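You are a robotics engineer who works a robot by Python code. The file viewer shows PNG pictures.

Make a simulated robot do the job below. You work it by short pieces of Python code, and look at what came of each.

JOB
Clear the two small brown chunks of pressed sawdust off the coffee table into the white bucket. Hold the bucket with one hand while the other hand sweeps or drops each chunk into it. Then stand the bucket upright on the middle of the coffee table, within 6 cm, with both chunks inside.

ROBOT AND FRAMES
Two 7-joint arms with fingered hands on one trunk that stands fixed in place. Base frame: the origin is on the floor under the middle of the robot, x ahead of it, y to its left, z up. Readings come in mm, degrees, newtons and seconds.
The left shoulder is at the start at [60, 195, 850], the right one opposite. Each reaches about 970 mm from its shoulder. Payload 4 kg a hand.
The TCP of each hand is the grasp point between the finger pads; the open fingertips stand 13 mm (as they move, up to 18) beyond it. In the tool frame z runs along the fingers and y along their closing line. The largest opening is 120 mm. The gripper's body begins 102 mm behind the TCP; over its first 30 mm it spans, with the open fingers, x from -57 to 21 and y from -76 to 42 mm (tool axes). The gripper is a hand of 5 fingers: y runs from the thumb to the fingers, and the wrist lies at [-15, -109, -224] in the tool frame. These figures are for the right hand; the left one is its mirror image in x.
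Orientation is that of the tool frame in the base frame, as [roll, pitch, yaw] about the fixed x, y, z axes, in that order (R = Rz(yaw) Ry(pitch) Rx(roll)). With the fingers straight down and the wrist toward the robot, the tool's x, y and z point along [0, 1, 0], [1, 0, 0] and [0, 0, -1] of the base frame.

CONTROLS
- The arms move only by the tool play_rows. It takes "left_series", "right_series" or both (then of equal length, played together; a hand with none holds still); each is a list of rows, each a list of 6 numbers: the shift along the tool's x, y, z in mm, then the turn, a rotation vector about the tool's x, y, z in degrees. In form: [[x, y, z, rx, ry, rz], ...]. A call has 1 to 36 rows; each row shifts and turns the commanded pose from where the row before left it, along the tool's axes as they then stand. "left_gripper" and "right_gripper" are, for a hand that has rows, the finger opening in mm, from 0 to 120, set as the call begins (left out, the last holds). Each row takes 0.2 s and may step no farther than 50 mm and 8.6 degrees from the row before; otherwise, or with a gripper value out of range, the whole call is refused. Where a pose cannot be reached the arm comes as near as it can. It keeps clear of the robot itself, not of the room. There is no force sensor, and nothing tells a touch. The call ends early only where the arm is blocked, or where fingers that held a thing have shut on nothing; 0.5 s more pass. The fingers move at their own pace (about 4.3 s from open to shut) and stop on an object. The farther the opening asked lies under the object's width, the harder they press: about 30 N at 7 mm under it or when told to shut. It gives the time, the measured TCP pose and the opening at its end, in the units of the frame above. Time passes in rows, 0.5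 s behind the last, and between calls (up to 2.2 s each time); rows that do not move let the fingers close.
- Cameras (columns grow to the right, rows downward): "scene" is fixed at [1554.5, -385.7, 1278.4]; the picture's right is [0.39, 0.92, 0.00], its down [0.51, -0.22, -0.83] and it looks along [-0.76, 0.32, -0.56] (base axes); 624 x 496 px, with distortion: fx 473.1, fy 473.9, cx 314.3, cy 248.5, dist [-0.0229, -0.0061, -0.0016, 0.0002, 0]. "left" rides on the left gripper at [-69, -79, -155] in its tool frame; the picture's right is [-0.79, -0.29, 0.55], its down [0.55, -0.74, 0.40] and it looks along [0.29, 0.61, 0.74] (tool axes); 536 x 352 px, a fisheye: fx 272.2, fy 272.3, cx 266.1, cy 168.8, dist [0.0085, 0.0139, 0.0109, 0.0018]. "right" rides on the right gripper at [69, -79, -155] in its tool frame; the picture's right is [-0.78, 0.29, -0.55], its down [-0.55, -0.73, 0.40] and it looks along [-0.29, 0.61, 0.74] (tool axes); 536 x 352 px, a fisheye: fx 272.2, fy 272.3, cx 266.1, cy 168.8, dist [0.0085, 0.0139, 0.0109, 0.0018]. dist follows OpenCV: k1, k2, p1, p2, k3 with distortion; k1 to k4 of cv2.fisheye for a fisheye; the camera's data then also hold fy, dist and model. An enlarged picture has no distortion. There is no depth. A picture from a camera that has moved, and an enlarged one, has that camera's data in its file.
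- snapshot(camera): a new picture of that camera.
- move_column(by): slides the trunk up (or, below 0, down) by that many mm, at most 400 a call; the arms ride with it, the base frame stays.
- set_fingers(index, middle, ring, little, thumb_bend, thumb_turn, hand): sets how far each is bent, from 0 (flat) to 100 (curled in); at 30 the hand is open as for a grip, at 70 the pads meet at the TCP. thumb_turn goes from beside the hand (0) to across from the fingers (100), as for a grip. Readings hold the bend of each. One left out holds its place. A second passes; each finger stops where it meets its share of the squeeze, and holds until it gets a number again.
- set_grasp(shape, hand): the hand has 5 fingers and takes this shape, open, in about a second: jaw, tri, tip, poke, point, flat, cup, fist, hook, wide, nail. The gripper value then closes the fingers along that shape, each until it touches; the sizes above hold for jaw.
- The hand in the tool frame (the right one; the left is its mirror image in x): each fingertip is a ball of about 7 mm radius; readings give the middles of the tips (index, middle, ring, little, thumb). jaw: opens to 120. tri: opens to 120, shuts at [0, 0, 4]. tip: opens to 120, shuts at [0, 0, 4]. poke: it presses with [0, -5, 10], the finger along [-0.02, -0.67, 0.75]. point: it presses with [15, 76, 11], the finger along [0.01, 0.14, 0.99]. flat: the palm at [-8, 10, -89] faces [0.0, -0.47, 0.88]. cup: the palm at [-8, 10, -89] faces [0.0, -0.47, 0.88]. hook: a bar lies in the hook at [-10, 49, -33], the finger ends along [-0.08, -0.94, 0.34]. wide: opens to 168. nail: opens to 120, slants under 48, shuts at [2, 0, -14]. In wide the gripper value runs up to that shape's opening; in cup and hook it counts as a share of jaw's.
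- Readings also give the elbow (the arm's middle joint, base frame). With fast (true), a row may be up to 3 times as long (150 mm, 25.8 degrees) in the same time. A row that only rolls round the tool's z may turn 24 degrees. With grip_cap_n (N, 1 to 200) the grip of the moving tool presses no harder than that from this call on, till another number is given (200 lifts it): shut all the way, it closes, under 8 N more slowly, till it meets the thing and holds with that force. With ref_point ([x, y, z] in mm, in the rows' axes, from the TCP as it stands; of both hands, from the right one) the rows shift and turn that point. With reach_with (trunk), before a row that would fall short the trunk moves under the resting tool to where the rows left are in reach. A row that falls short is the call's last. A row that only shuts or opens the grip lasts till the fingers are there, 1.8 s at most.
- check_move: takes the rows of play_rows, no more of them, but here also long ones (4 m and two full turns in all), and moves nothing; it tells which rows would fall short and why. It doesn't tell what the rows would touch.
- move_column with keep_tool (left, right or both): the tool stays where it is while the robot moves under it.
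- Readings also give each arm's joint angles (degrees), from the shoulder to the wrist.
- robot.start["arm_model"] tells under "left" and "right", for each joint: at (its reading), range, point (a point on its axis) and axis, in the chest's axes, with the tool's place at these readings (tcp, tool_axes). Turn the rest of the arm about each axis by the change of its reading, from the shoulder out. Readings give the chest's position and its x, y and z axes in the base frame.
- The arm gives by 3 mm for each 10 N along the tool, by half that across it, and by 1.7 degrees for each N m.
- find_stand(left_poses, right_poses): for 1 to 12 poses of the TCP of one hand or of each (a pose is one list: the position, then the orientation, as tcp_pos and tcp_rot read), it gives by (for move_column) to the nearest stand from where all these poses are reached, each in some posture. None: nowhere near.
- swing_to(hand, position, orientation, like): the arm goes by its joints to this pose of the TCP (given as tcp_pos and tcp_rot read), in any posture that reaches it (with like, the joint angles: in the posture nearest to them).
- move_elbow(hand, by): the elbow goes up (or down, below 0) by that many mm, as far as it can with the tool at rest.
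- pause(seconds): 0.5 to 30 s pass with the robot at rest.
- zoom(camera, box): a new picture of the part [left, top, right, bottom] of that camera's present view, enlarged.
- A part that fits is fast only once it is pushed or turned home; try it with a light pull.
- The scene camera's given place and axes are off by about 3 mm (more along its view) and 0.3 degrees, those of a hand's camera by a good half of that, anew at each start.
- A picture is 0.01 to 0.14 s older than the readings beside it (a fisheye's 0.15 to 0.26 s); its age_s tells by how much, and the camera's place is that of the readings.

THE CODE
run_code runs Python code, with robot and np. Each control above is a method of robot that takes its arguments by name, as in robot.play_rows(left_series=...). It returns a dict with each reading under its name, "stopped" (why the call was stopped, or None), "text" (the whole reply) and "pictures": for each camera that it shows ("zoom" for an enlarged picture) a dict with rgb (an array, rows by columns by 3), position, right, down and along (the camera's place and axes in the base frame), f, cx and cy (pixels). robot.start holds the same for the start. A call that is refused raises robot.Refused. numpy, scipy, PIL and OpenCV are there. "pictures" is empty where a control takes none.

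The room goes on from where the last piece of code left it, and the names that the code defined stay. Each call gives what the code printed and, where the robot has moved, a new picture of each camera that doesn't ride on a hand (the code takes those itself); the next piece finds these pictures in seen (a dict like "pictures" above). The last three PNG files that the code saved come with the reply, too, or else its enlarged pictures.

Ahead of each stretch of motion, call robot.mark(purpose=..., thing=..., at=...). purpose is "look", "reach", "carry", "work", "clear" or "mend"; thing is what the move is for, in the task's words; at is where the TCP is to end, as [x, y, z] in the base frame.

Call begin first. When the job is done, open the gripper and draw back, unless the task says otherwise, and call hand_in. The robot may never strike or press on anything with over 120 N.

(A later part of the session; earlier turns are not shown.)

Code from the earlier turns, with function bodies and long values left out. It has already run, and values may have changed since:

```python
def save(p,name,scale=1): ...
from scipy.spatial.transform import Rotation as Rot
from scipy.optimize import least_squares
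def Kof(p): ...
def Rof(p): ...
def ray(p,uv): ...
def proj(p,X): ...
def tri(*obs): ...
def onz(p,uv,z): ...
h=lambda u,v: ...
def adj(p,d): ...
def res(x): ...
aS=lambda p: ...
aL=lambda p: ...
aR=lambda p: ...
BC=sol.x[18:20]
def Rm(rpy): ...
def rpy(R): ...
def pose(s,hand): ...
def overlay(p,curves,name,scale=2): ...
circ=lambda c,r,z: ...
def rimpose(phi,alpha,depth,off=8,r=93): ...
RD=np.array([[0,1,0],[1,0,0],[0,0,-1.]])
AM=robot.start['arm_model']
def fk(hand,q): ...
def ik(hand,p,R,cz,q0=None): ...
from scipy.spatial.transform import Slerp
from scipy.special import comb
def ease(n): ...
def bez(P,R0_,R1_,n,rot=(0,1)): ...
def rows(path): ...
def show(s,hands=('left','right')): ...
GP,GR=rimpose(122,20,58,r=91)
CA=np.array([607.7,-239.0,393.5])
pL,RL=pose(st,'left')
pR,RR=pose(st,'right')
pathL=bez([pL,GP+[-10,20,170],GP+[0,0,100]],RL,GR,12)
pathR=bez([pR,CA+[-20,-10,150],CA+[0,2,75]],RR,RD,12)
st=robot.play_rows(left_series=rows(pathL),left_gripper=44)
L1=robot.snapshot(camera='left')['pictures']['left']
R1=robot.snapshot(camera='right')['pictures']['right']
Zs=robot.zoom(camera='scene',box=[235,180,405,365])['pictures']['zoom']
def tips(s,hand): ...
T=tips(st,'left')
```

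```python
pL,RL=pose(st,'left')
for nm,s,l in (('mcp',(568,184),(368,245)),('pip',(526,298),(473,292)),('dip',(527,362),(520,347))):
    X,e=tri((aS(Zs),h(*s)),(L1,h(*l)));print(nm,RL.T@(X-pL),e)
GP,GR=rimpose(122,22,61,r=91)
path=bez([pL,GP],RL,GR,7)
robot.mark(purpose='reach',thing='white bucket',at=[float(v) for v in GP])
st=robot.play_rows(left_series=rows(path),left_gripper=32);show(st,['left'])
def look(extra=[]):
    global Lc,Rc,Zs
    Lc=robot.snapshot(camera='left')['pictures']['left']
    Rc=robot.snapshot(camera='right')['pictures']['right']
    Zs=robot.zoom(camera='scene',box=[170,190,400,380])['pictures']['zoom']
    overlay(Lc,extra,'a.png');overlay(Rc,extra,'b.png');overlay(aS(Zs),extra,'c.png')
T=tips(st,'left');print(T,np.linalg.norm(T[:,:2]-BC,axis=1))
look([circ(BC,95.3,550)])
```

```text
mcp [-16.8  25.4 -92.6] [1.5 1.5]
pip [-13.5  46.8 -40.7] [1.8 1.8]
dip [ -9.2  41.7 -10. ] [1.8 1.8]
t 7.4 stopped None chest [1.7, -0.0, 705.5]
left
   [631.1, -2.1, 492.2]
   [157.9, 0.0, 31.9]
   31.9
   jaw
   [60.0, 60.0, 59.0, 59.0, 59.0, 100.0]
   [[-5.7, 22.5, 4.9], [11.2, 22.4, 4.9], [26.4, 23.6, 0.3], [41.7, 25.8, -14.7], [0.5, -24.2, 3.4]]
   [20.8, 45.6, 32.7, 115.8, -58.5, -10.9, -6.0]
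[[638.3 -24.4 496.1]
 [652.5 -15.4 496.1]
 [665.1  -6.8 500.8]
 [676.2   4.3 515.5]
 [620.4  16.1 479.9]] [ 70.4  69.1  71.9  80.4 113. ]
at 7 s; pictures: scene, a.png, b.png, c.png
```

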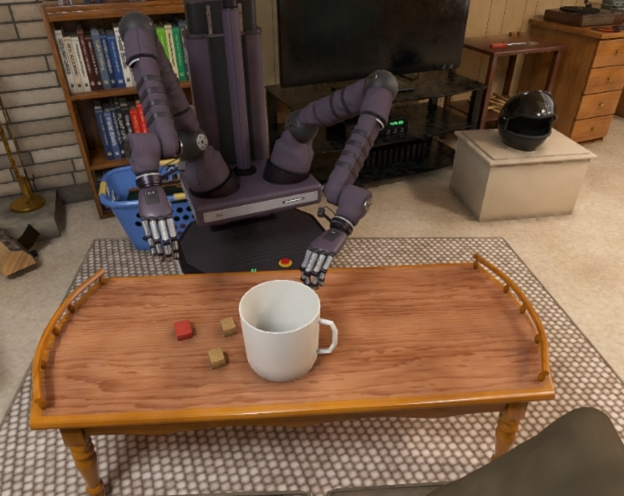

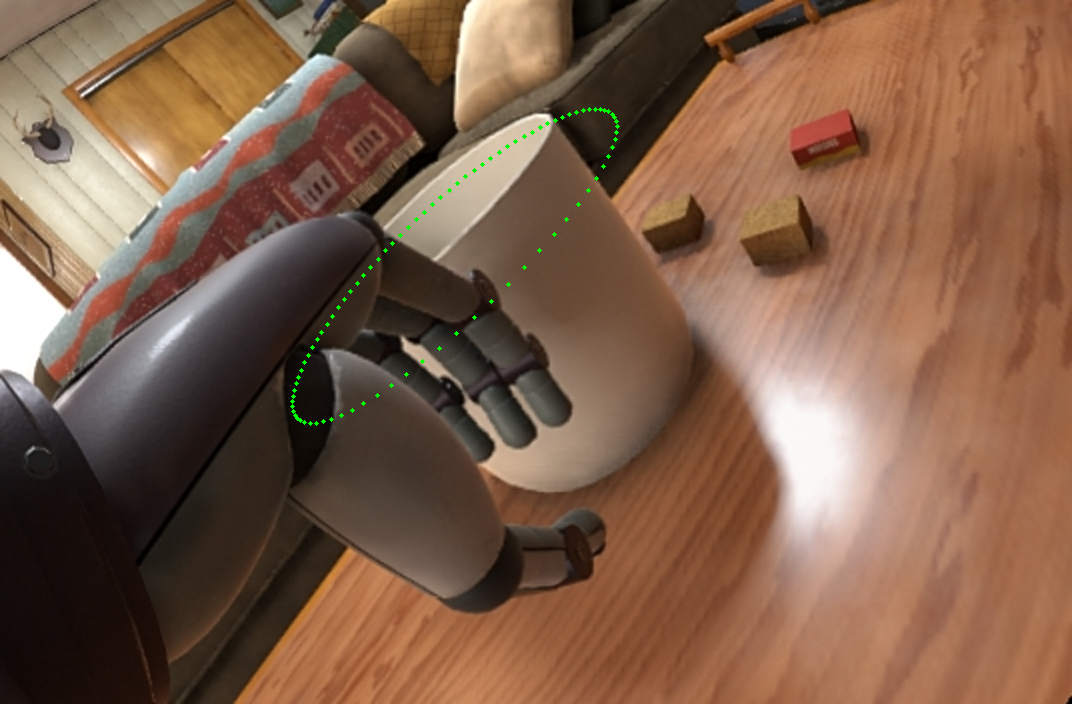

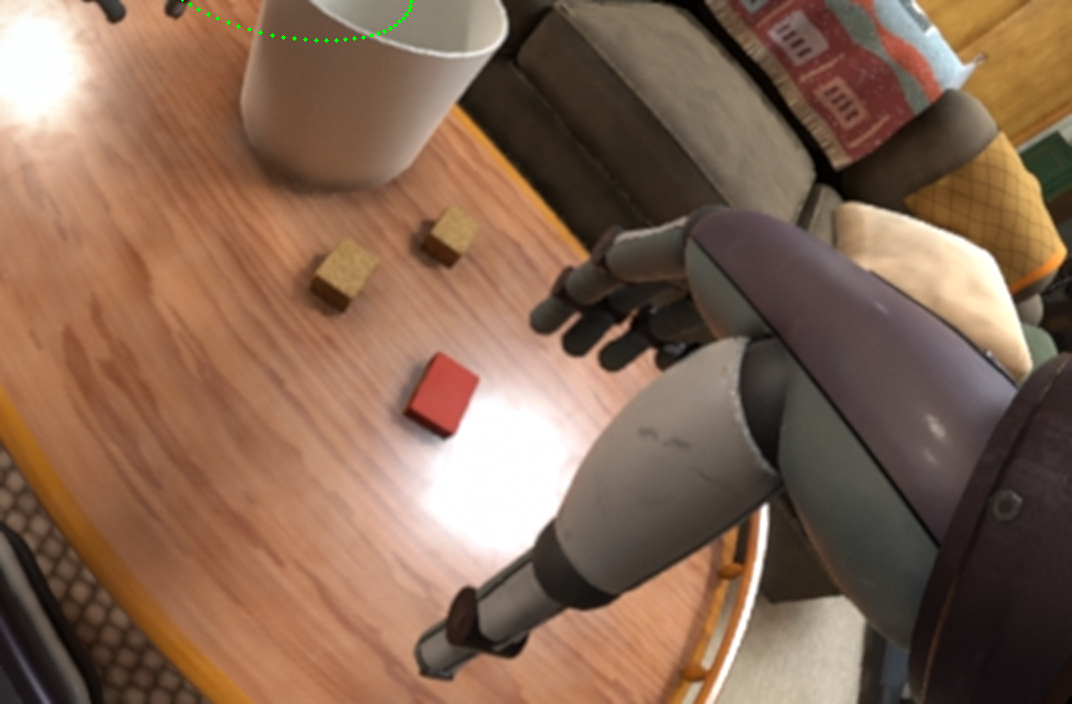

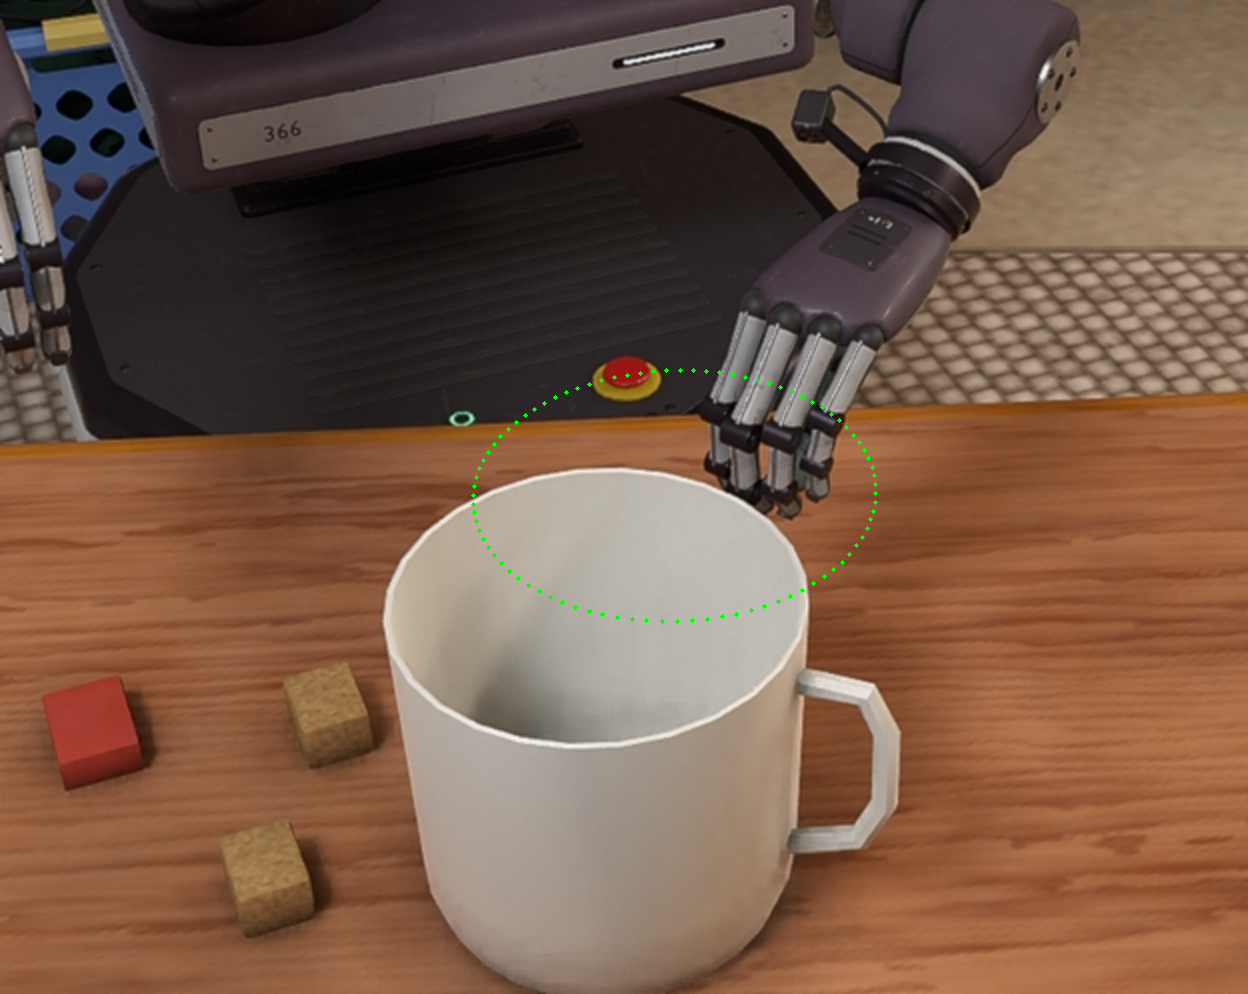

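```python
print(st['text']);print(np.array(rows(path)));print(np.array([p for p,_ in path]))
print({k:(v['age_s']) for k,v in st['pictures'].items()})
Zb=robot.zoom(camera='scene',box=[225,240,365,390])['pictures']['zoom']
ZLb=robot.zoom(camera='left',box=[170,45,370,260])['pictures']['zoom']
save(Zb,'a.png',2);save(ZLb,'b.png',2)
if 'scene' in st['pictures']: save(st['pictures']['scene'],'c.png',2)
```

```text
time: 7.4
left_tcp_pos: [631.1, -2.1, 492.2]
left_tcp_rot: [157.9, 0.0, 31.9]
left_grip_width: 31.9
left_shape: jaw
left_bend: [60.0, 60.0, 59.0, 59.0, 59.0, 100.0]
left_fingertips: [[-5.7, 22.5, 4.9], [11.2, 22.4, 4.9], [26.4, 23.6, 0.3], [41.7, 25.8, -14.7], [0.5, -24.2, 3.4]]
left_joint angles: [20.8, 45.6, 32.7, 115.8, -58.5, -10.9, -6.0]
left_elbow: [326.5, 347.7, 881.2]
right_tcp_pos: [448.5, -336.9, 592.7]
right_tcp_rot: [-179.8, -0.1, 90.0]
right_grip_width: 119.8
right_shape: jaw
right_bend: [30.0, 30.0, 30.0, 30.0, 30.0, 97.0]
right_fingertips: [[6.2, 66.8, 5.6], [-11.0, 67.0, 5.3], [-27.8, 68.1, 0.6], [-43.1, 69.3, -17.9], [-0.1, -67.0, 2.0]]
right_joint angles: [46.0, -8.5, 31.9, 143.0, -41.2, 4.8, 20.4]
right_elbow: [59.8, -288.0, 1043.8]
left joints allow a turn about the tool's z of: [0.0, -70.0]
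trunk travel left (down, up): [-122.0, 468.0]
chest position: [1.7, -0.0, 705.5]
chest axes: [[1.0, 0.0, -0.0016], [0.0, 1.0, 0.0003], [0.0016, -0.0003, 1.0]]
[[-0.1 -2.5  7.1 -0.2 -0.  -0. ]
 [-0.2 -4.8 13.5 -0.3 -0.  -0. ]
 [-0.3 -6.4 18.  -0.4 -0.  -0. ]
 [-0.3 -7.1 19.5 -0.4 -0.  -0. ]
 [-0.2 -6.7 17.9 -0.4 -0.  -0. ]
 [-0.2 -5.1 13.4 -0.3 -0.  -0. ]
 [-0.1 -2.7  7.  -0.2 -0.  -0. ]]
[[631.6   0.1 595.4]
 [631.6  -0.  587.9]
 [631.5  -0.2 573.6]
 [631.4  -0.5 554.5]
 [631.4  -0.8 533.7]
 [631.3  -1.1 514.5]
 [631.2  -1.3 500.2]
 [631.2  -1.4 492.7]]
{}
at 7 s; pictures: a.png, b.png
```

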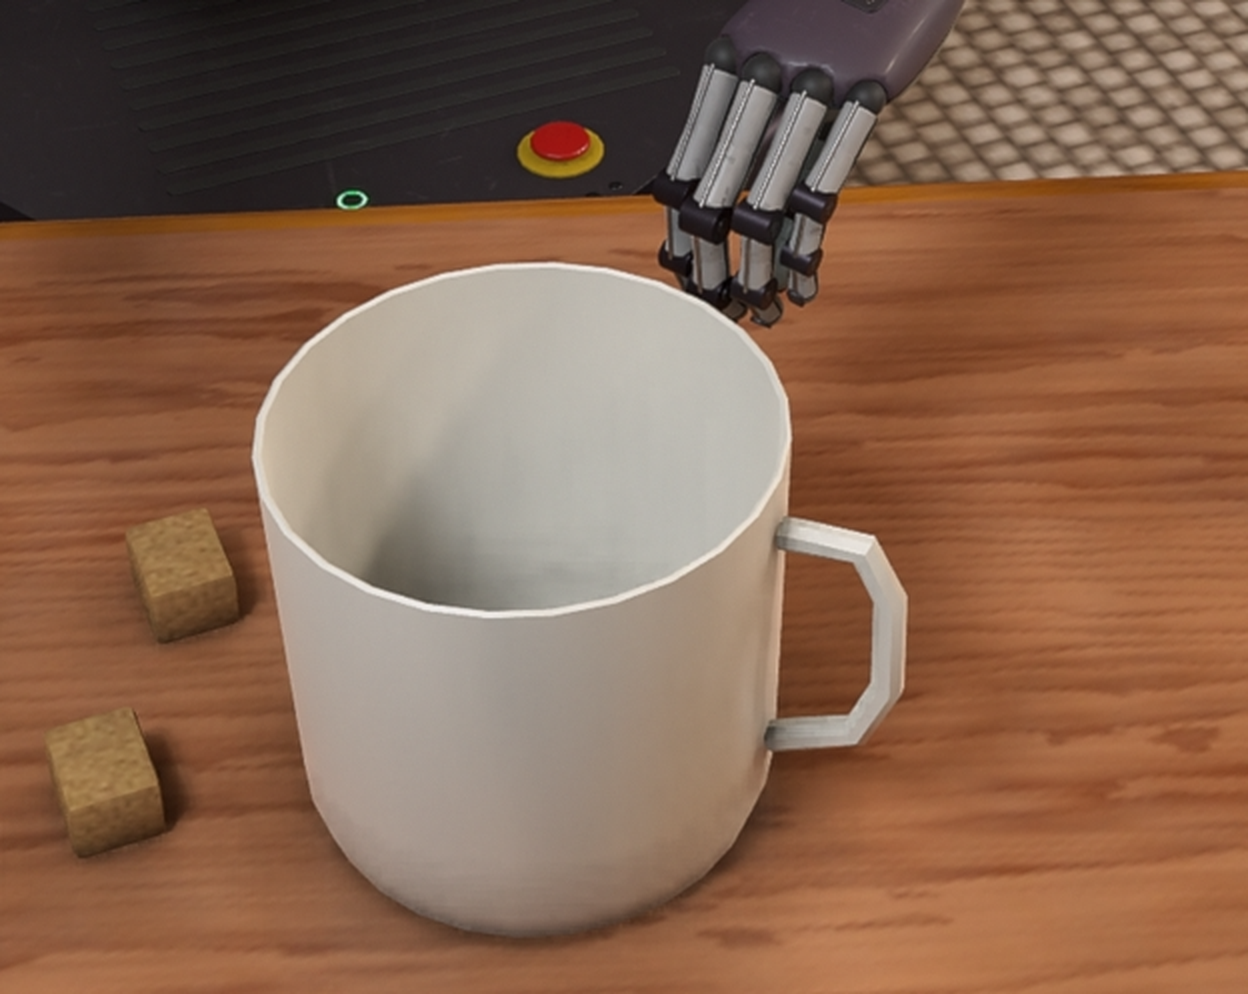

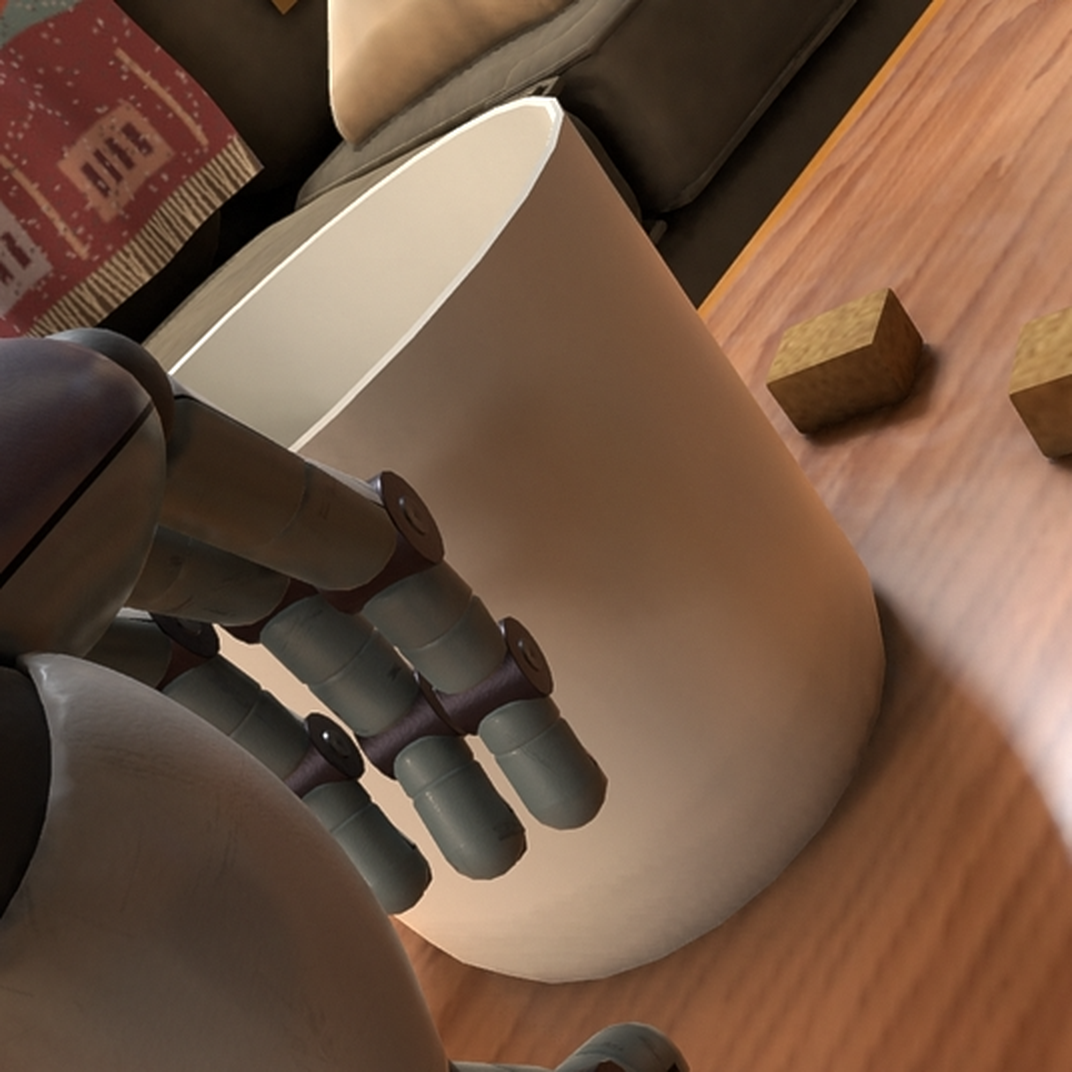

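```python
rs=[h(*q) for q in [(252,461),(257,420),(273,382),(301,346),(341,315),(388,290),(443,273),(498,264),(556,263),(612,270),(666,285),(712,305),(750,333),(774,365),(788,402),(792,440),(785,480),(762,519),(727,553),(681,581),(622,603),(556,615),(490,618),(425,612),(366,594),(317,568),(281,537),(259,501)]]
rl=[h(*q) for q in [(172,368),(260,271),(355,198),(440,137),(494,107),(528,96),(555,98),(564,112),(555,146),(526,203),(477,268),(406,346),(310,441)]]
def fitrim(obs,x0,free=False):
    def f(x):
        n=np.array([x[3],x[4],1.]) if free else np.array([0,0,1.]);n/=np.linalg.norm(n);r=[]
        for p,L in obs:
            for uv in L:
                o,d=ray(p,uv);X=o+d*((x[:3]-o)@n)/(d@n);r.append((np.linalg.norm(X-x[:3])-95.2)*abs(d@n))
        return r
    s=least_squares(f,np.r_[x0,0,0] if free else x0);return s.x,np.std(s.fun)
x,e=fitrim([(aS(Zb),rs),(ZLb,rl)],[730,-130,550]);print(x,e, x[:2]-BC)
x2,e=fitrim([(aS(Zb),rs),(ZLb,rl)],[730,-130,550],True);print(x2[:3],np.degrees(x2[3:]),e)
BC2=x[:2]
d=onz(aS(Zb),h(886,600),502.6)[:2]-BC2;print('handle',np.linalg.norm(d),np.degrees(np.arctan2(d[1],d[0])))
qa=np.array([33.8, 42.7, 57.0, 115.0, -62.8, 9.2, 0.5]);qb=np.array(st['left_joint angles'])
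for t in np.linspace(0,1,6): print(fk('left',qa+(qb-qa)*t)[0]+[1.7,0,705.5])
print(np.linalg.norm(T[:,:2]-BC2,axis=1))
```

```text
[ 747.2 -135.3  548.6] 0.5627338281983306 [ 60.4 -60. ]
[ 747.2 -135.2  548.5] [-0.   0.4] 0.5263813937785431
handle 133.8828878764851 50.585383101534674
[631.6  -0.1 593.1]
[631.6  -4.2 571. ]
[631.4  -6.6 549.4]
[631.1  -7.1 528.4]
[630.8  -5.7 508.4]
[630.6  -2.4 489.3]
[155.5 152.8 152.5 156.7 197.6]
at 7 s; pictures: none, as the robot has not moved
```

```python
BC0=BC.copy();BC=BC2.copy()
GP,GR=rimpose(124,22,62,r=91)
pL,RL=pose(st,'left')
path=bez([pL,pL+[0,0,100],pL+[8,-8,118],GP+[0,0,102]],RL,GR,9)
hp=np.array([[-6,32,5],[11,32,5],[27,33,0],[42,35,-15],[0,-32,4],[-8,46,-10],[11,50,-8],[28,48,-14],[11,58,-38]])
def clear(path,hp,c,ztop=550):
    out=[]
    for p,R in path:
        X=hp@R.T+p;dr=np.abs(np.linalg.norm(X[:,:2]-c,axis=1)-93.5);dz=np.clip(X[:,2]-ztop,0,None);out.append(np.hypot(dr,dz).min()-10)
    return np.array(out)
print(clear(path,hp,BC))
ck=robot.check_move(left_series=rows(path)+rows(bez([path[-1][0],GP],GR,GR,8)))['text'];print(ck)
if clear(path,hp,BC).min()>10 and ck.startswith('every row'):
    robot.mark(purpose='mend',thing='white bucket',at=[float(v) for v in path[-1][0]])
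    st=robot.play_rows(left_series=rows(path),left_gripper=50);show(st,['left'])
    T=tips(st,'left');print(T,np.linalg.norm(T[:,:2]-BC,axis=1))
    look([circ(BC,95.3,549)])
```

```text
[28.8 28.8 28.5 30.2 40.3 47.2 47.4 45.9 36.3 29. ]
every row is in reach
left fingertips at the last pose, as now bent (base frame): [[697.0, -87.0, 495.0], [711.0, -77.0, 495.0], [723.0, -67.0, 500.0], [734.0, -56.0, 515.0], [677.0, -47.0, 478.0]]
t 9.8 stopped None chest [1.8, -0.1, 705.5]
left
   [688.6, -63.8, 593.2]
   [158.1, 0.1, 34.3]
   49.1
   jaw
   [53.0, 54.0, 53.0, 53.0, 54.0, 100.0]
   [[-6.2, 31.7, 4.2], [10.9, 32.5, 4.4], [26.8, 33.3, -0.2], [42.1, 34.9, -15.1], [0.3, -33.7, 3.6]]
   [16.4, 47.6, 43.8, 102.2, -62.4, 5.5, 5.1]
[[700.9 -92.9 601.1]
 [715.5 -83.9 601.2]
 [728.1 -74.1 605.8]
 [738.5 -62.1 620.2]
 [672.  -38.9 577.3]] [ 62.8  60.4  64.1  73.7 122.3]
at 10 s; pictures: scene, a.png, b.png, c.png
```

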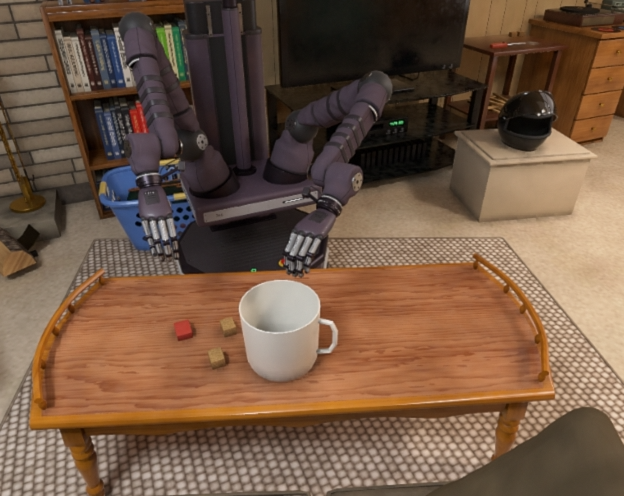

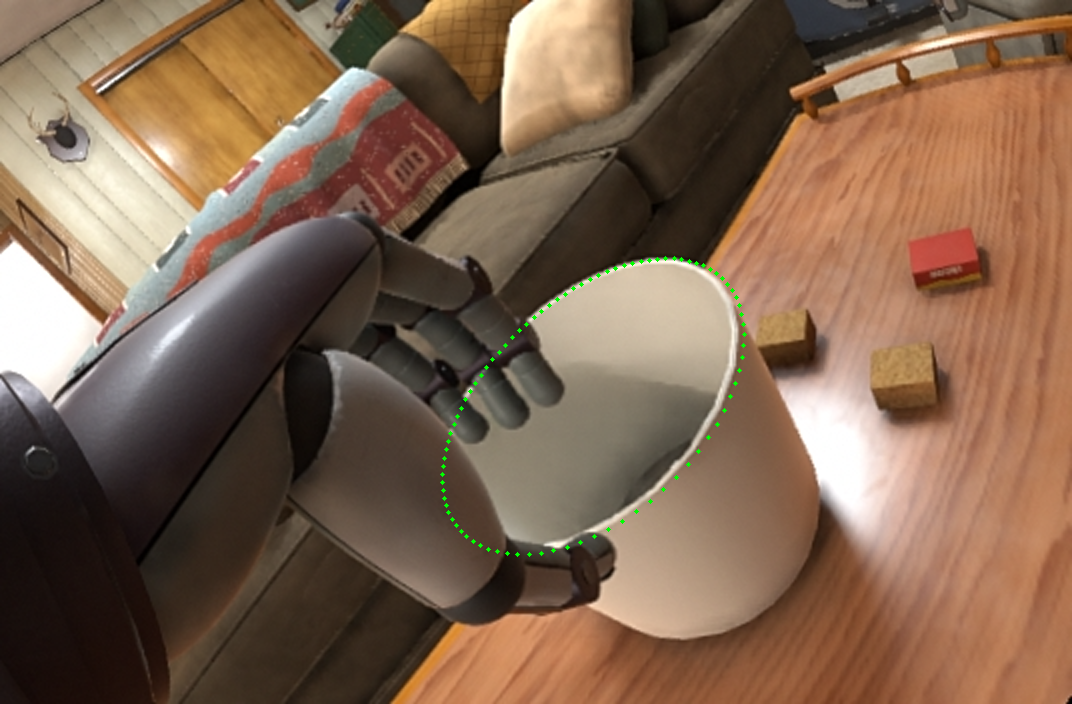

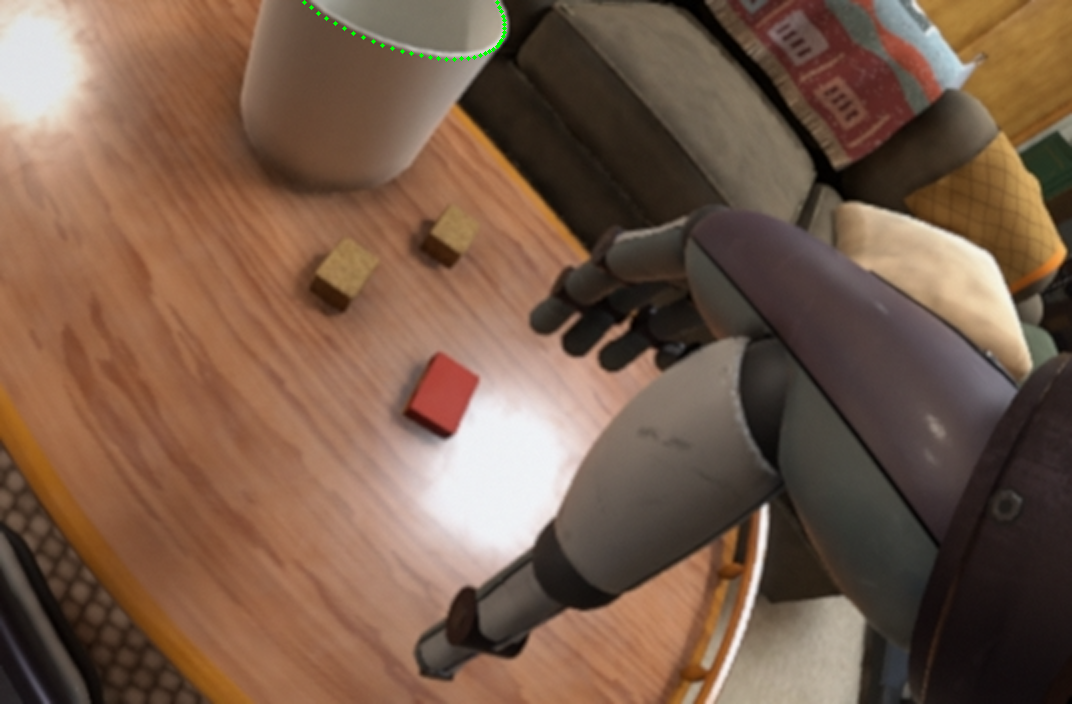

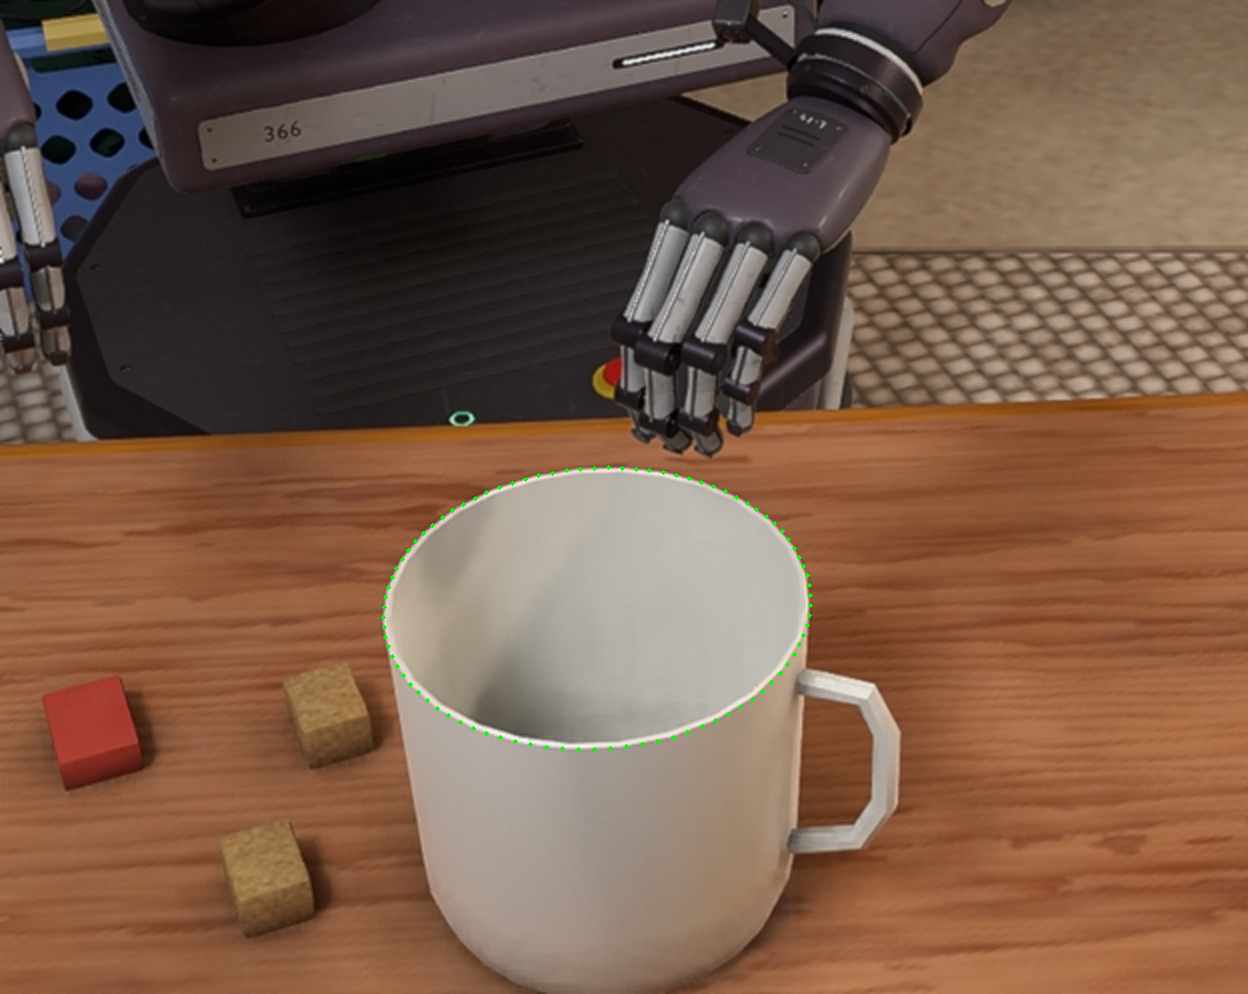

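```python
pL,RL=pose(st,'left')
GP=GP+[1,1,0]
path=bez([pL,GP],RL,GR,9)
robot.mark(purpose='reach',thing='white bucket',at=[float(v) for v in GP])
st=robot.play_rows(left_series=rows(path));show(st,['left'])
T=tips(st,'left');print(T,np.linalg.norm(T[:,:2]-BC,axis=1))
look([circ(BC,95.3,549)])
```

```text
t 12.5 stopped None chest [1.8, -0.1, 705.5]
left
   [690.7, -61.6, 492.5]
   [157.9, 0.1, 33.8]
   49.1
   jaw
   [53.0, 54.0, 53.0, 53.0, 54.0, 100.0]
   [[-6.2, 31.7, 4.2], [10.9, 32.5, 4.4], [26.8, 33.3, -0.2], [42.1, 34.9, -15.1], [0.3, -33.7, 3.6]]
   [8.1, 52.9, 26.4, 101.5, -58.3, -9.1, 0.4]
[[702.8 -90.8 500.5]
 [717.4 -81.9 500.6]
 [730.1 -72.3 505.2]
 [740.6 -60.3 519.5]
 [674.3 -36.6 476.5]] [ 62.9  61.1  65.3  75.3 122.7]
at 13 s; pictures: scene, a.png, b.png, c.png
```

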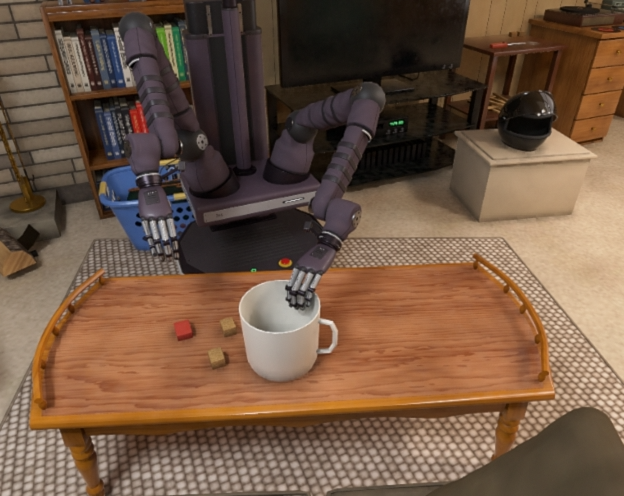

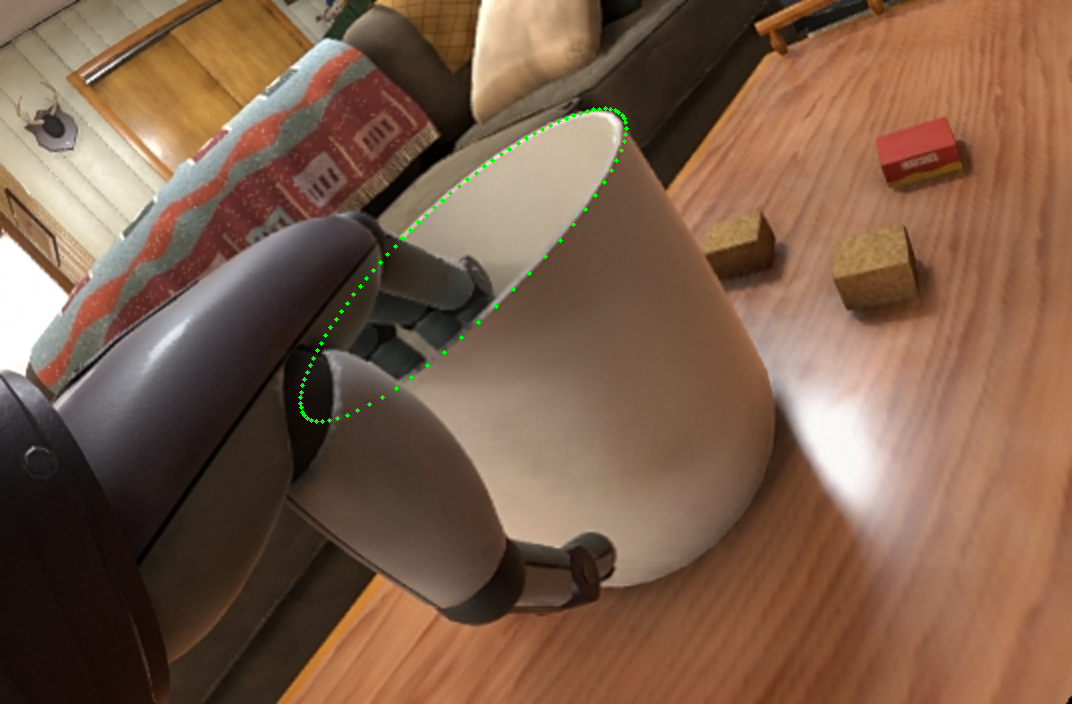

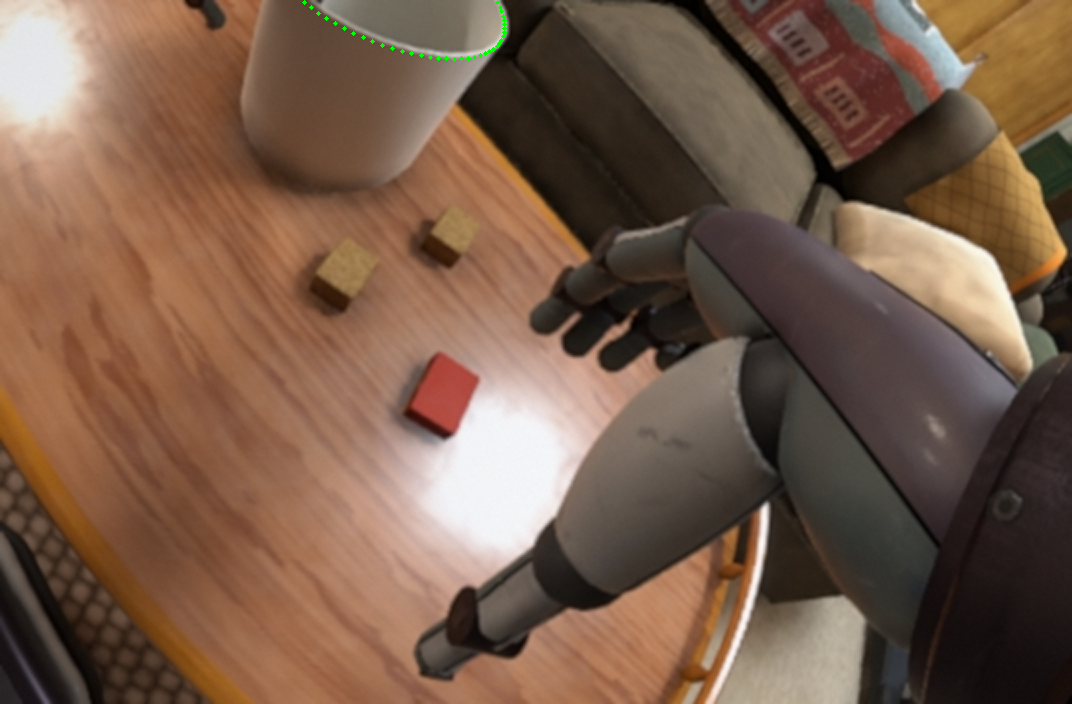

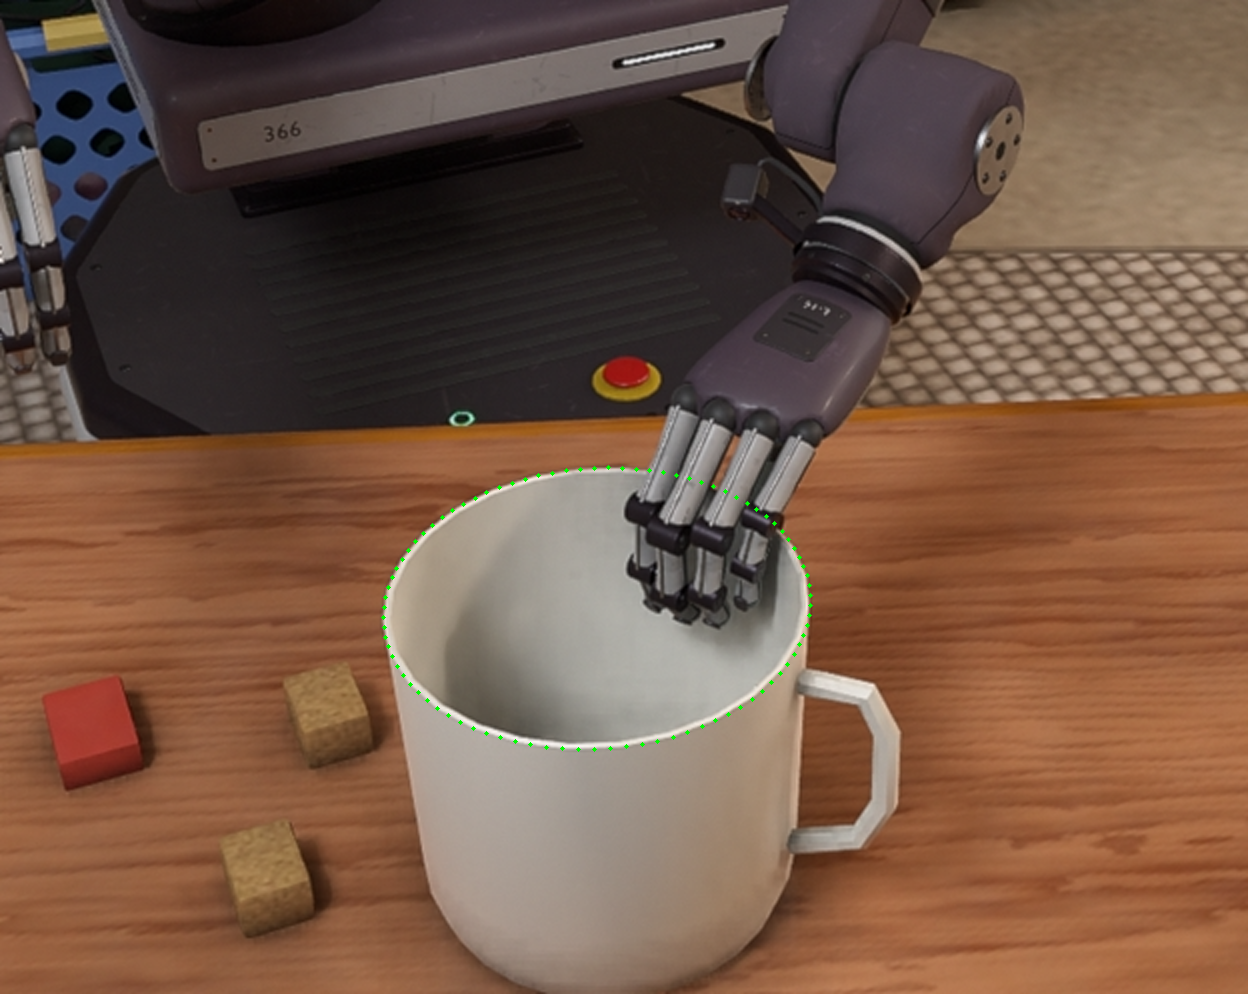

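```python
st=robot.play_rows(left_series=[[0]*6],left_gripper=0);show(st,['left'])
T=tips(st,'left');print(T,np.linalg.norm(T[:,:2]-BC,axis=1))
look([circ(BC,95.3,549)])
```

```text
t 15.3 stopped None chest [1.2, -0.2, 704.0]
left
   [689.7, -62.3, 491.7]
   [158.0, 0.0, 33.7]
   0.0
   jaw
   [70.0, 70.0, 70.0, 62.0, 71.0, 100.0]
   [[-5.1, 8.1, 4.6], [11.5, 6.6, 4.7], [27.5, 7.5, -1.2], [42.8, 23.3, -15.8], [-0.6, -3.7, 3.5]]
   [8.1, 53.0, 26.4, 101.5, -58.3, -9.1, 0.3]
[[690.6 -72.8 490.5]
 [703.6 -62.5 489.8]
 [716.2 -52.5 495.6]
 [734.  -51.6 515.1]
 [688.  -60.9 487.1]] [84.4 84.9 88.5 84.8 95.1]
at 15 s; pictures: scene, a.png, b.png, c.png
```

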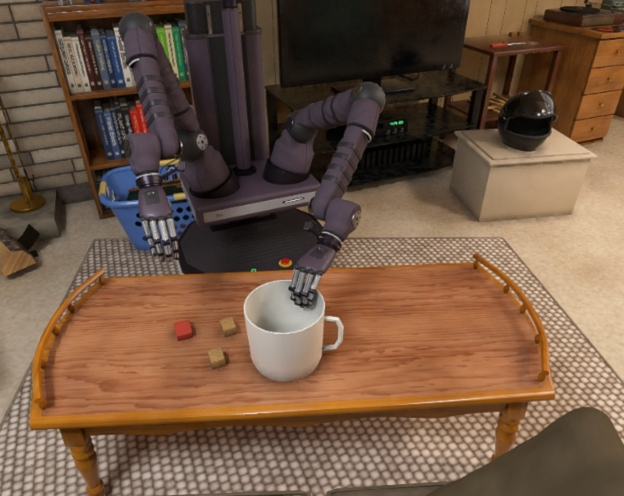

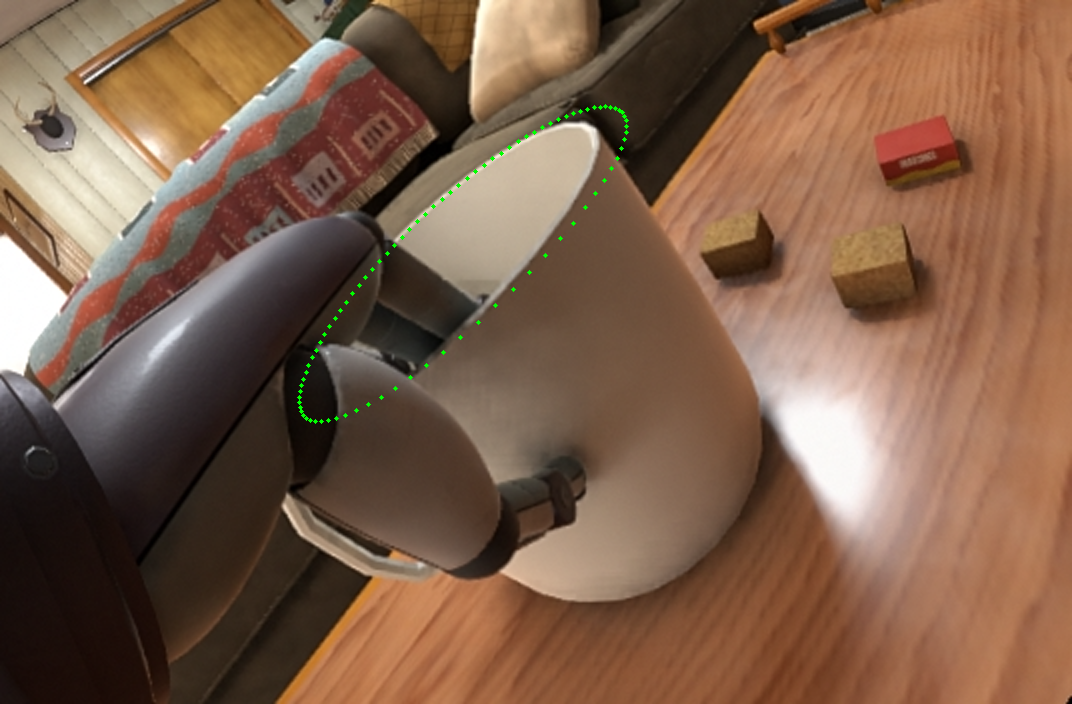

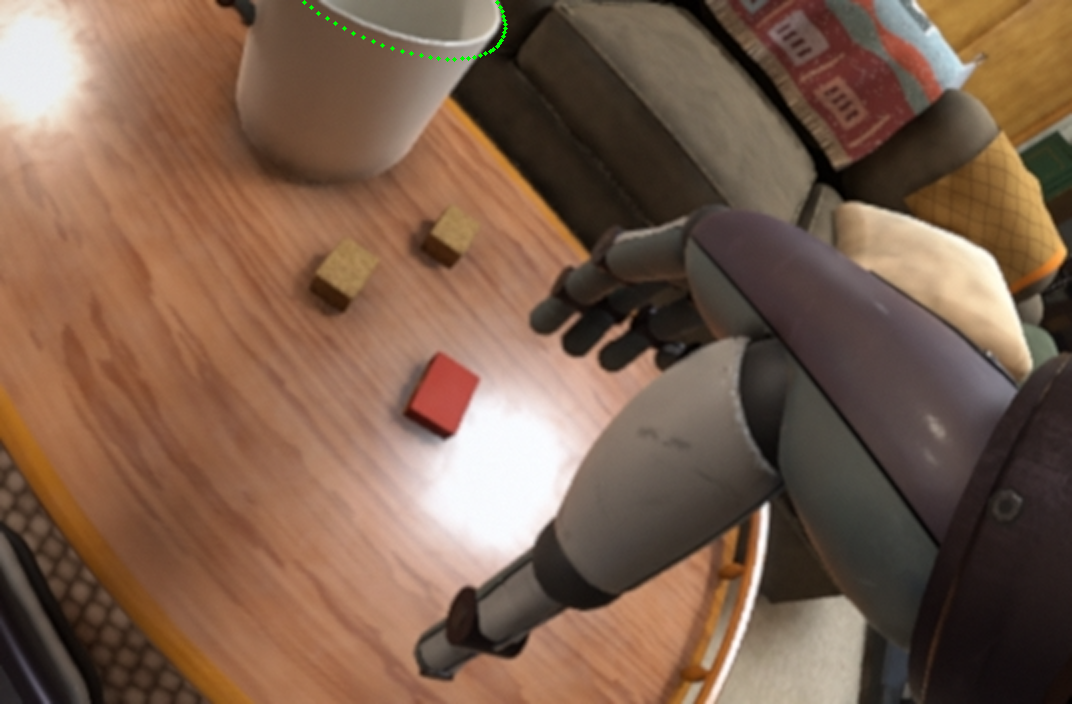

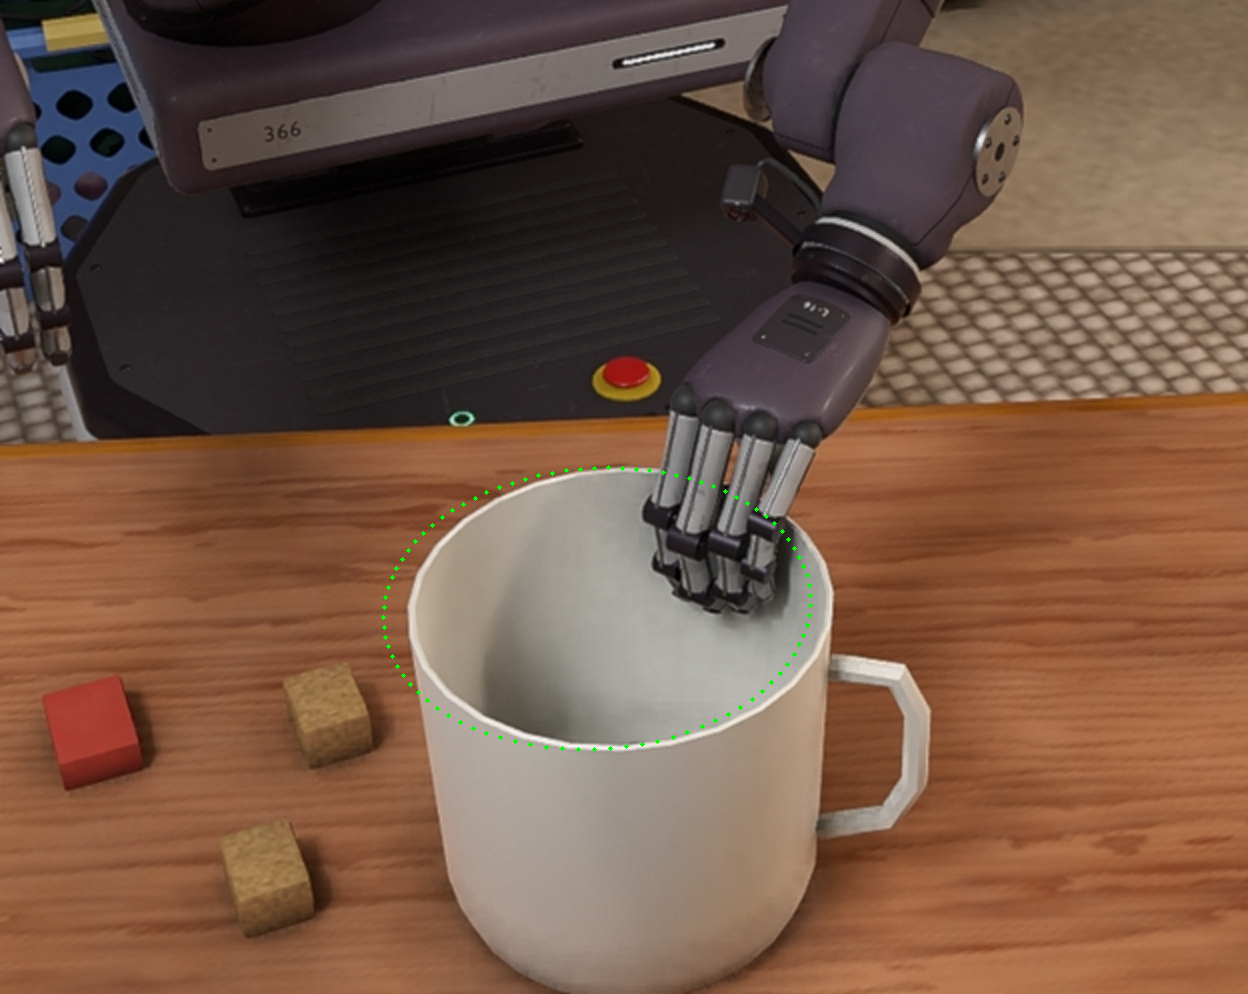

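```python
Lg=Lc;Zg=Zs
pG,RG=pose(st,'left')
path=bez([pG,pG+[0,0,22],pG+[-9,6,32]],RG,RG,5)
robot.mark(purpose='carry',thing='white bucket',at=[float(v) for v in path[-1][0]])
st=robot.play_rows(left_series=rows(path));show(st,['left'])
look([])
Zb=robot.zoom(camera='scene',box=[225,230,365,390])['pictures']['zoom'];save(Zb,'c.png',2)
```

```text
t 17.1 stopped None chest [1.2, -0.2, 704.0]
left
   [681.2, -56.2, 524.1]
   [157.9, -0.1, 33.8]
   0.0
   jaw
   [69.0, 71.0, 71.0, 67.0, 71.0, 100.0]
   [[-2.4, 9.1, 3.7], [10.0, 4.0, 3.4], [26.0, 2.7, -1.8], [42.8, 15.1, -14.4], [-2.2, -4.2, 1.8]]
   [9.6, 48.5, 29.0, 104.7, -58.5, -7.2, 1.8]
at 17 s; pictures: scene, a.png, b.png, c.png
```

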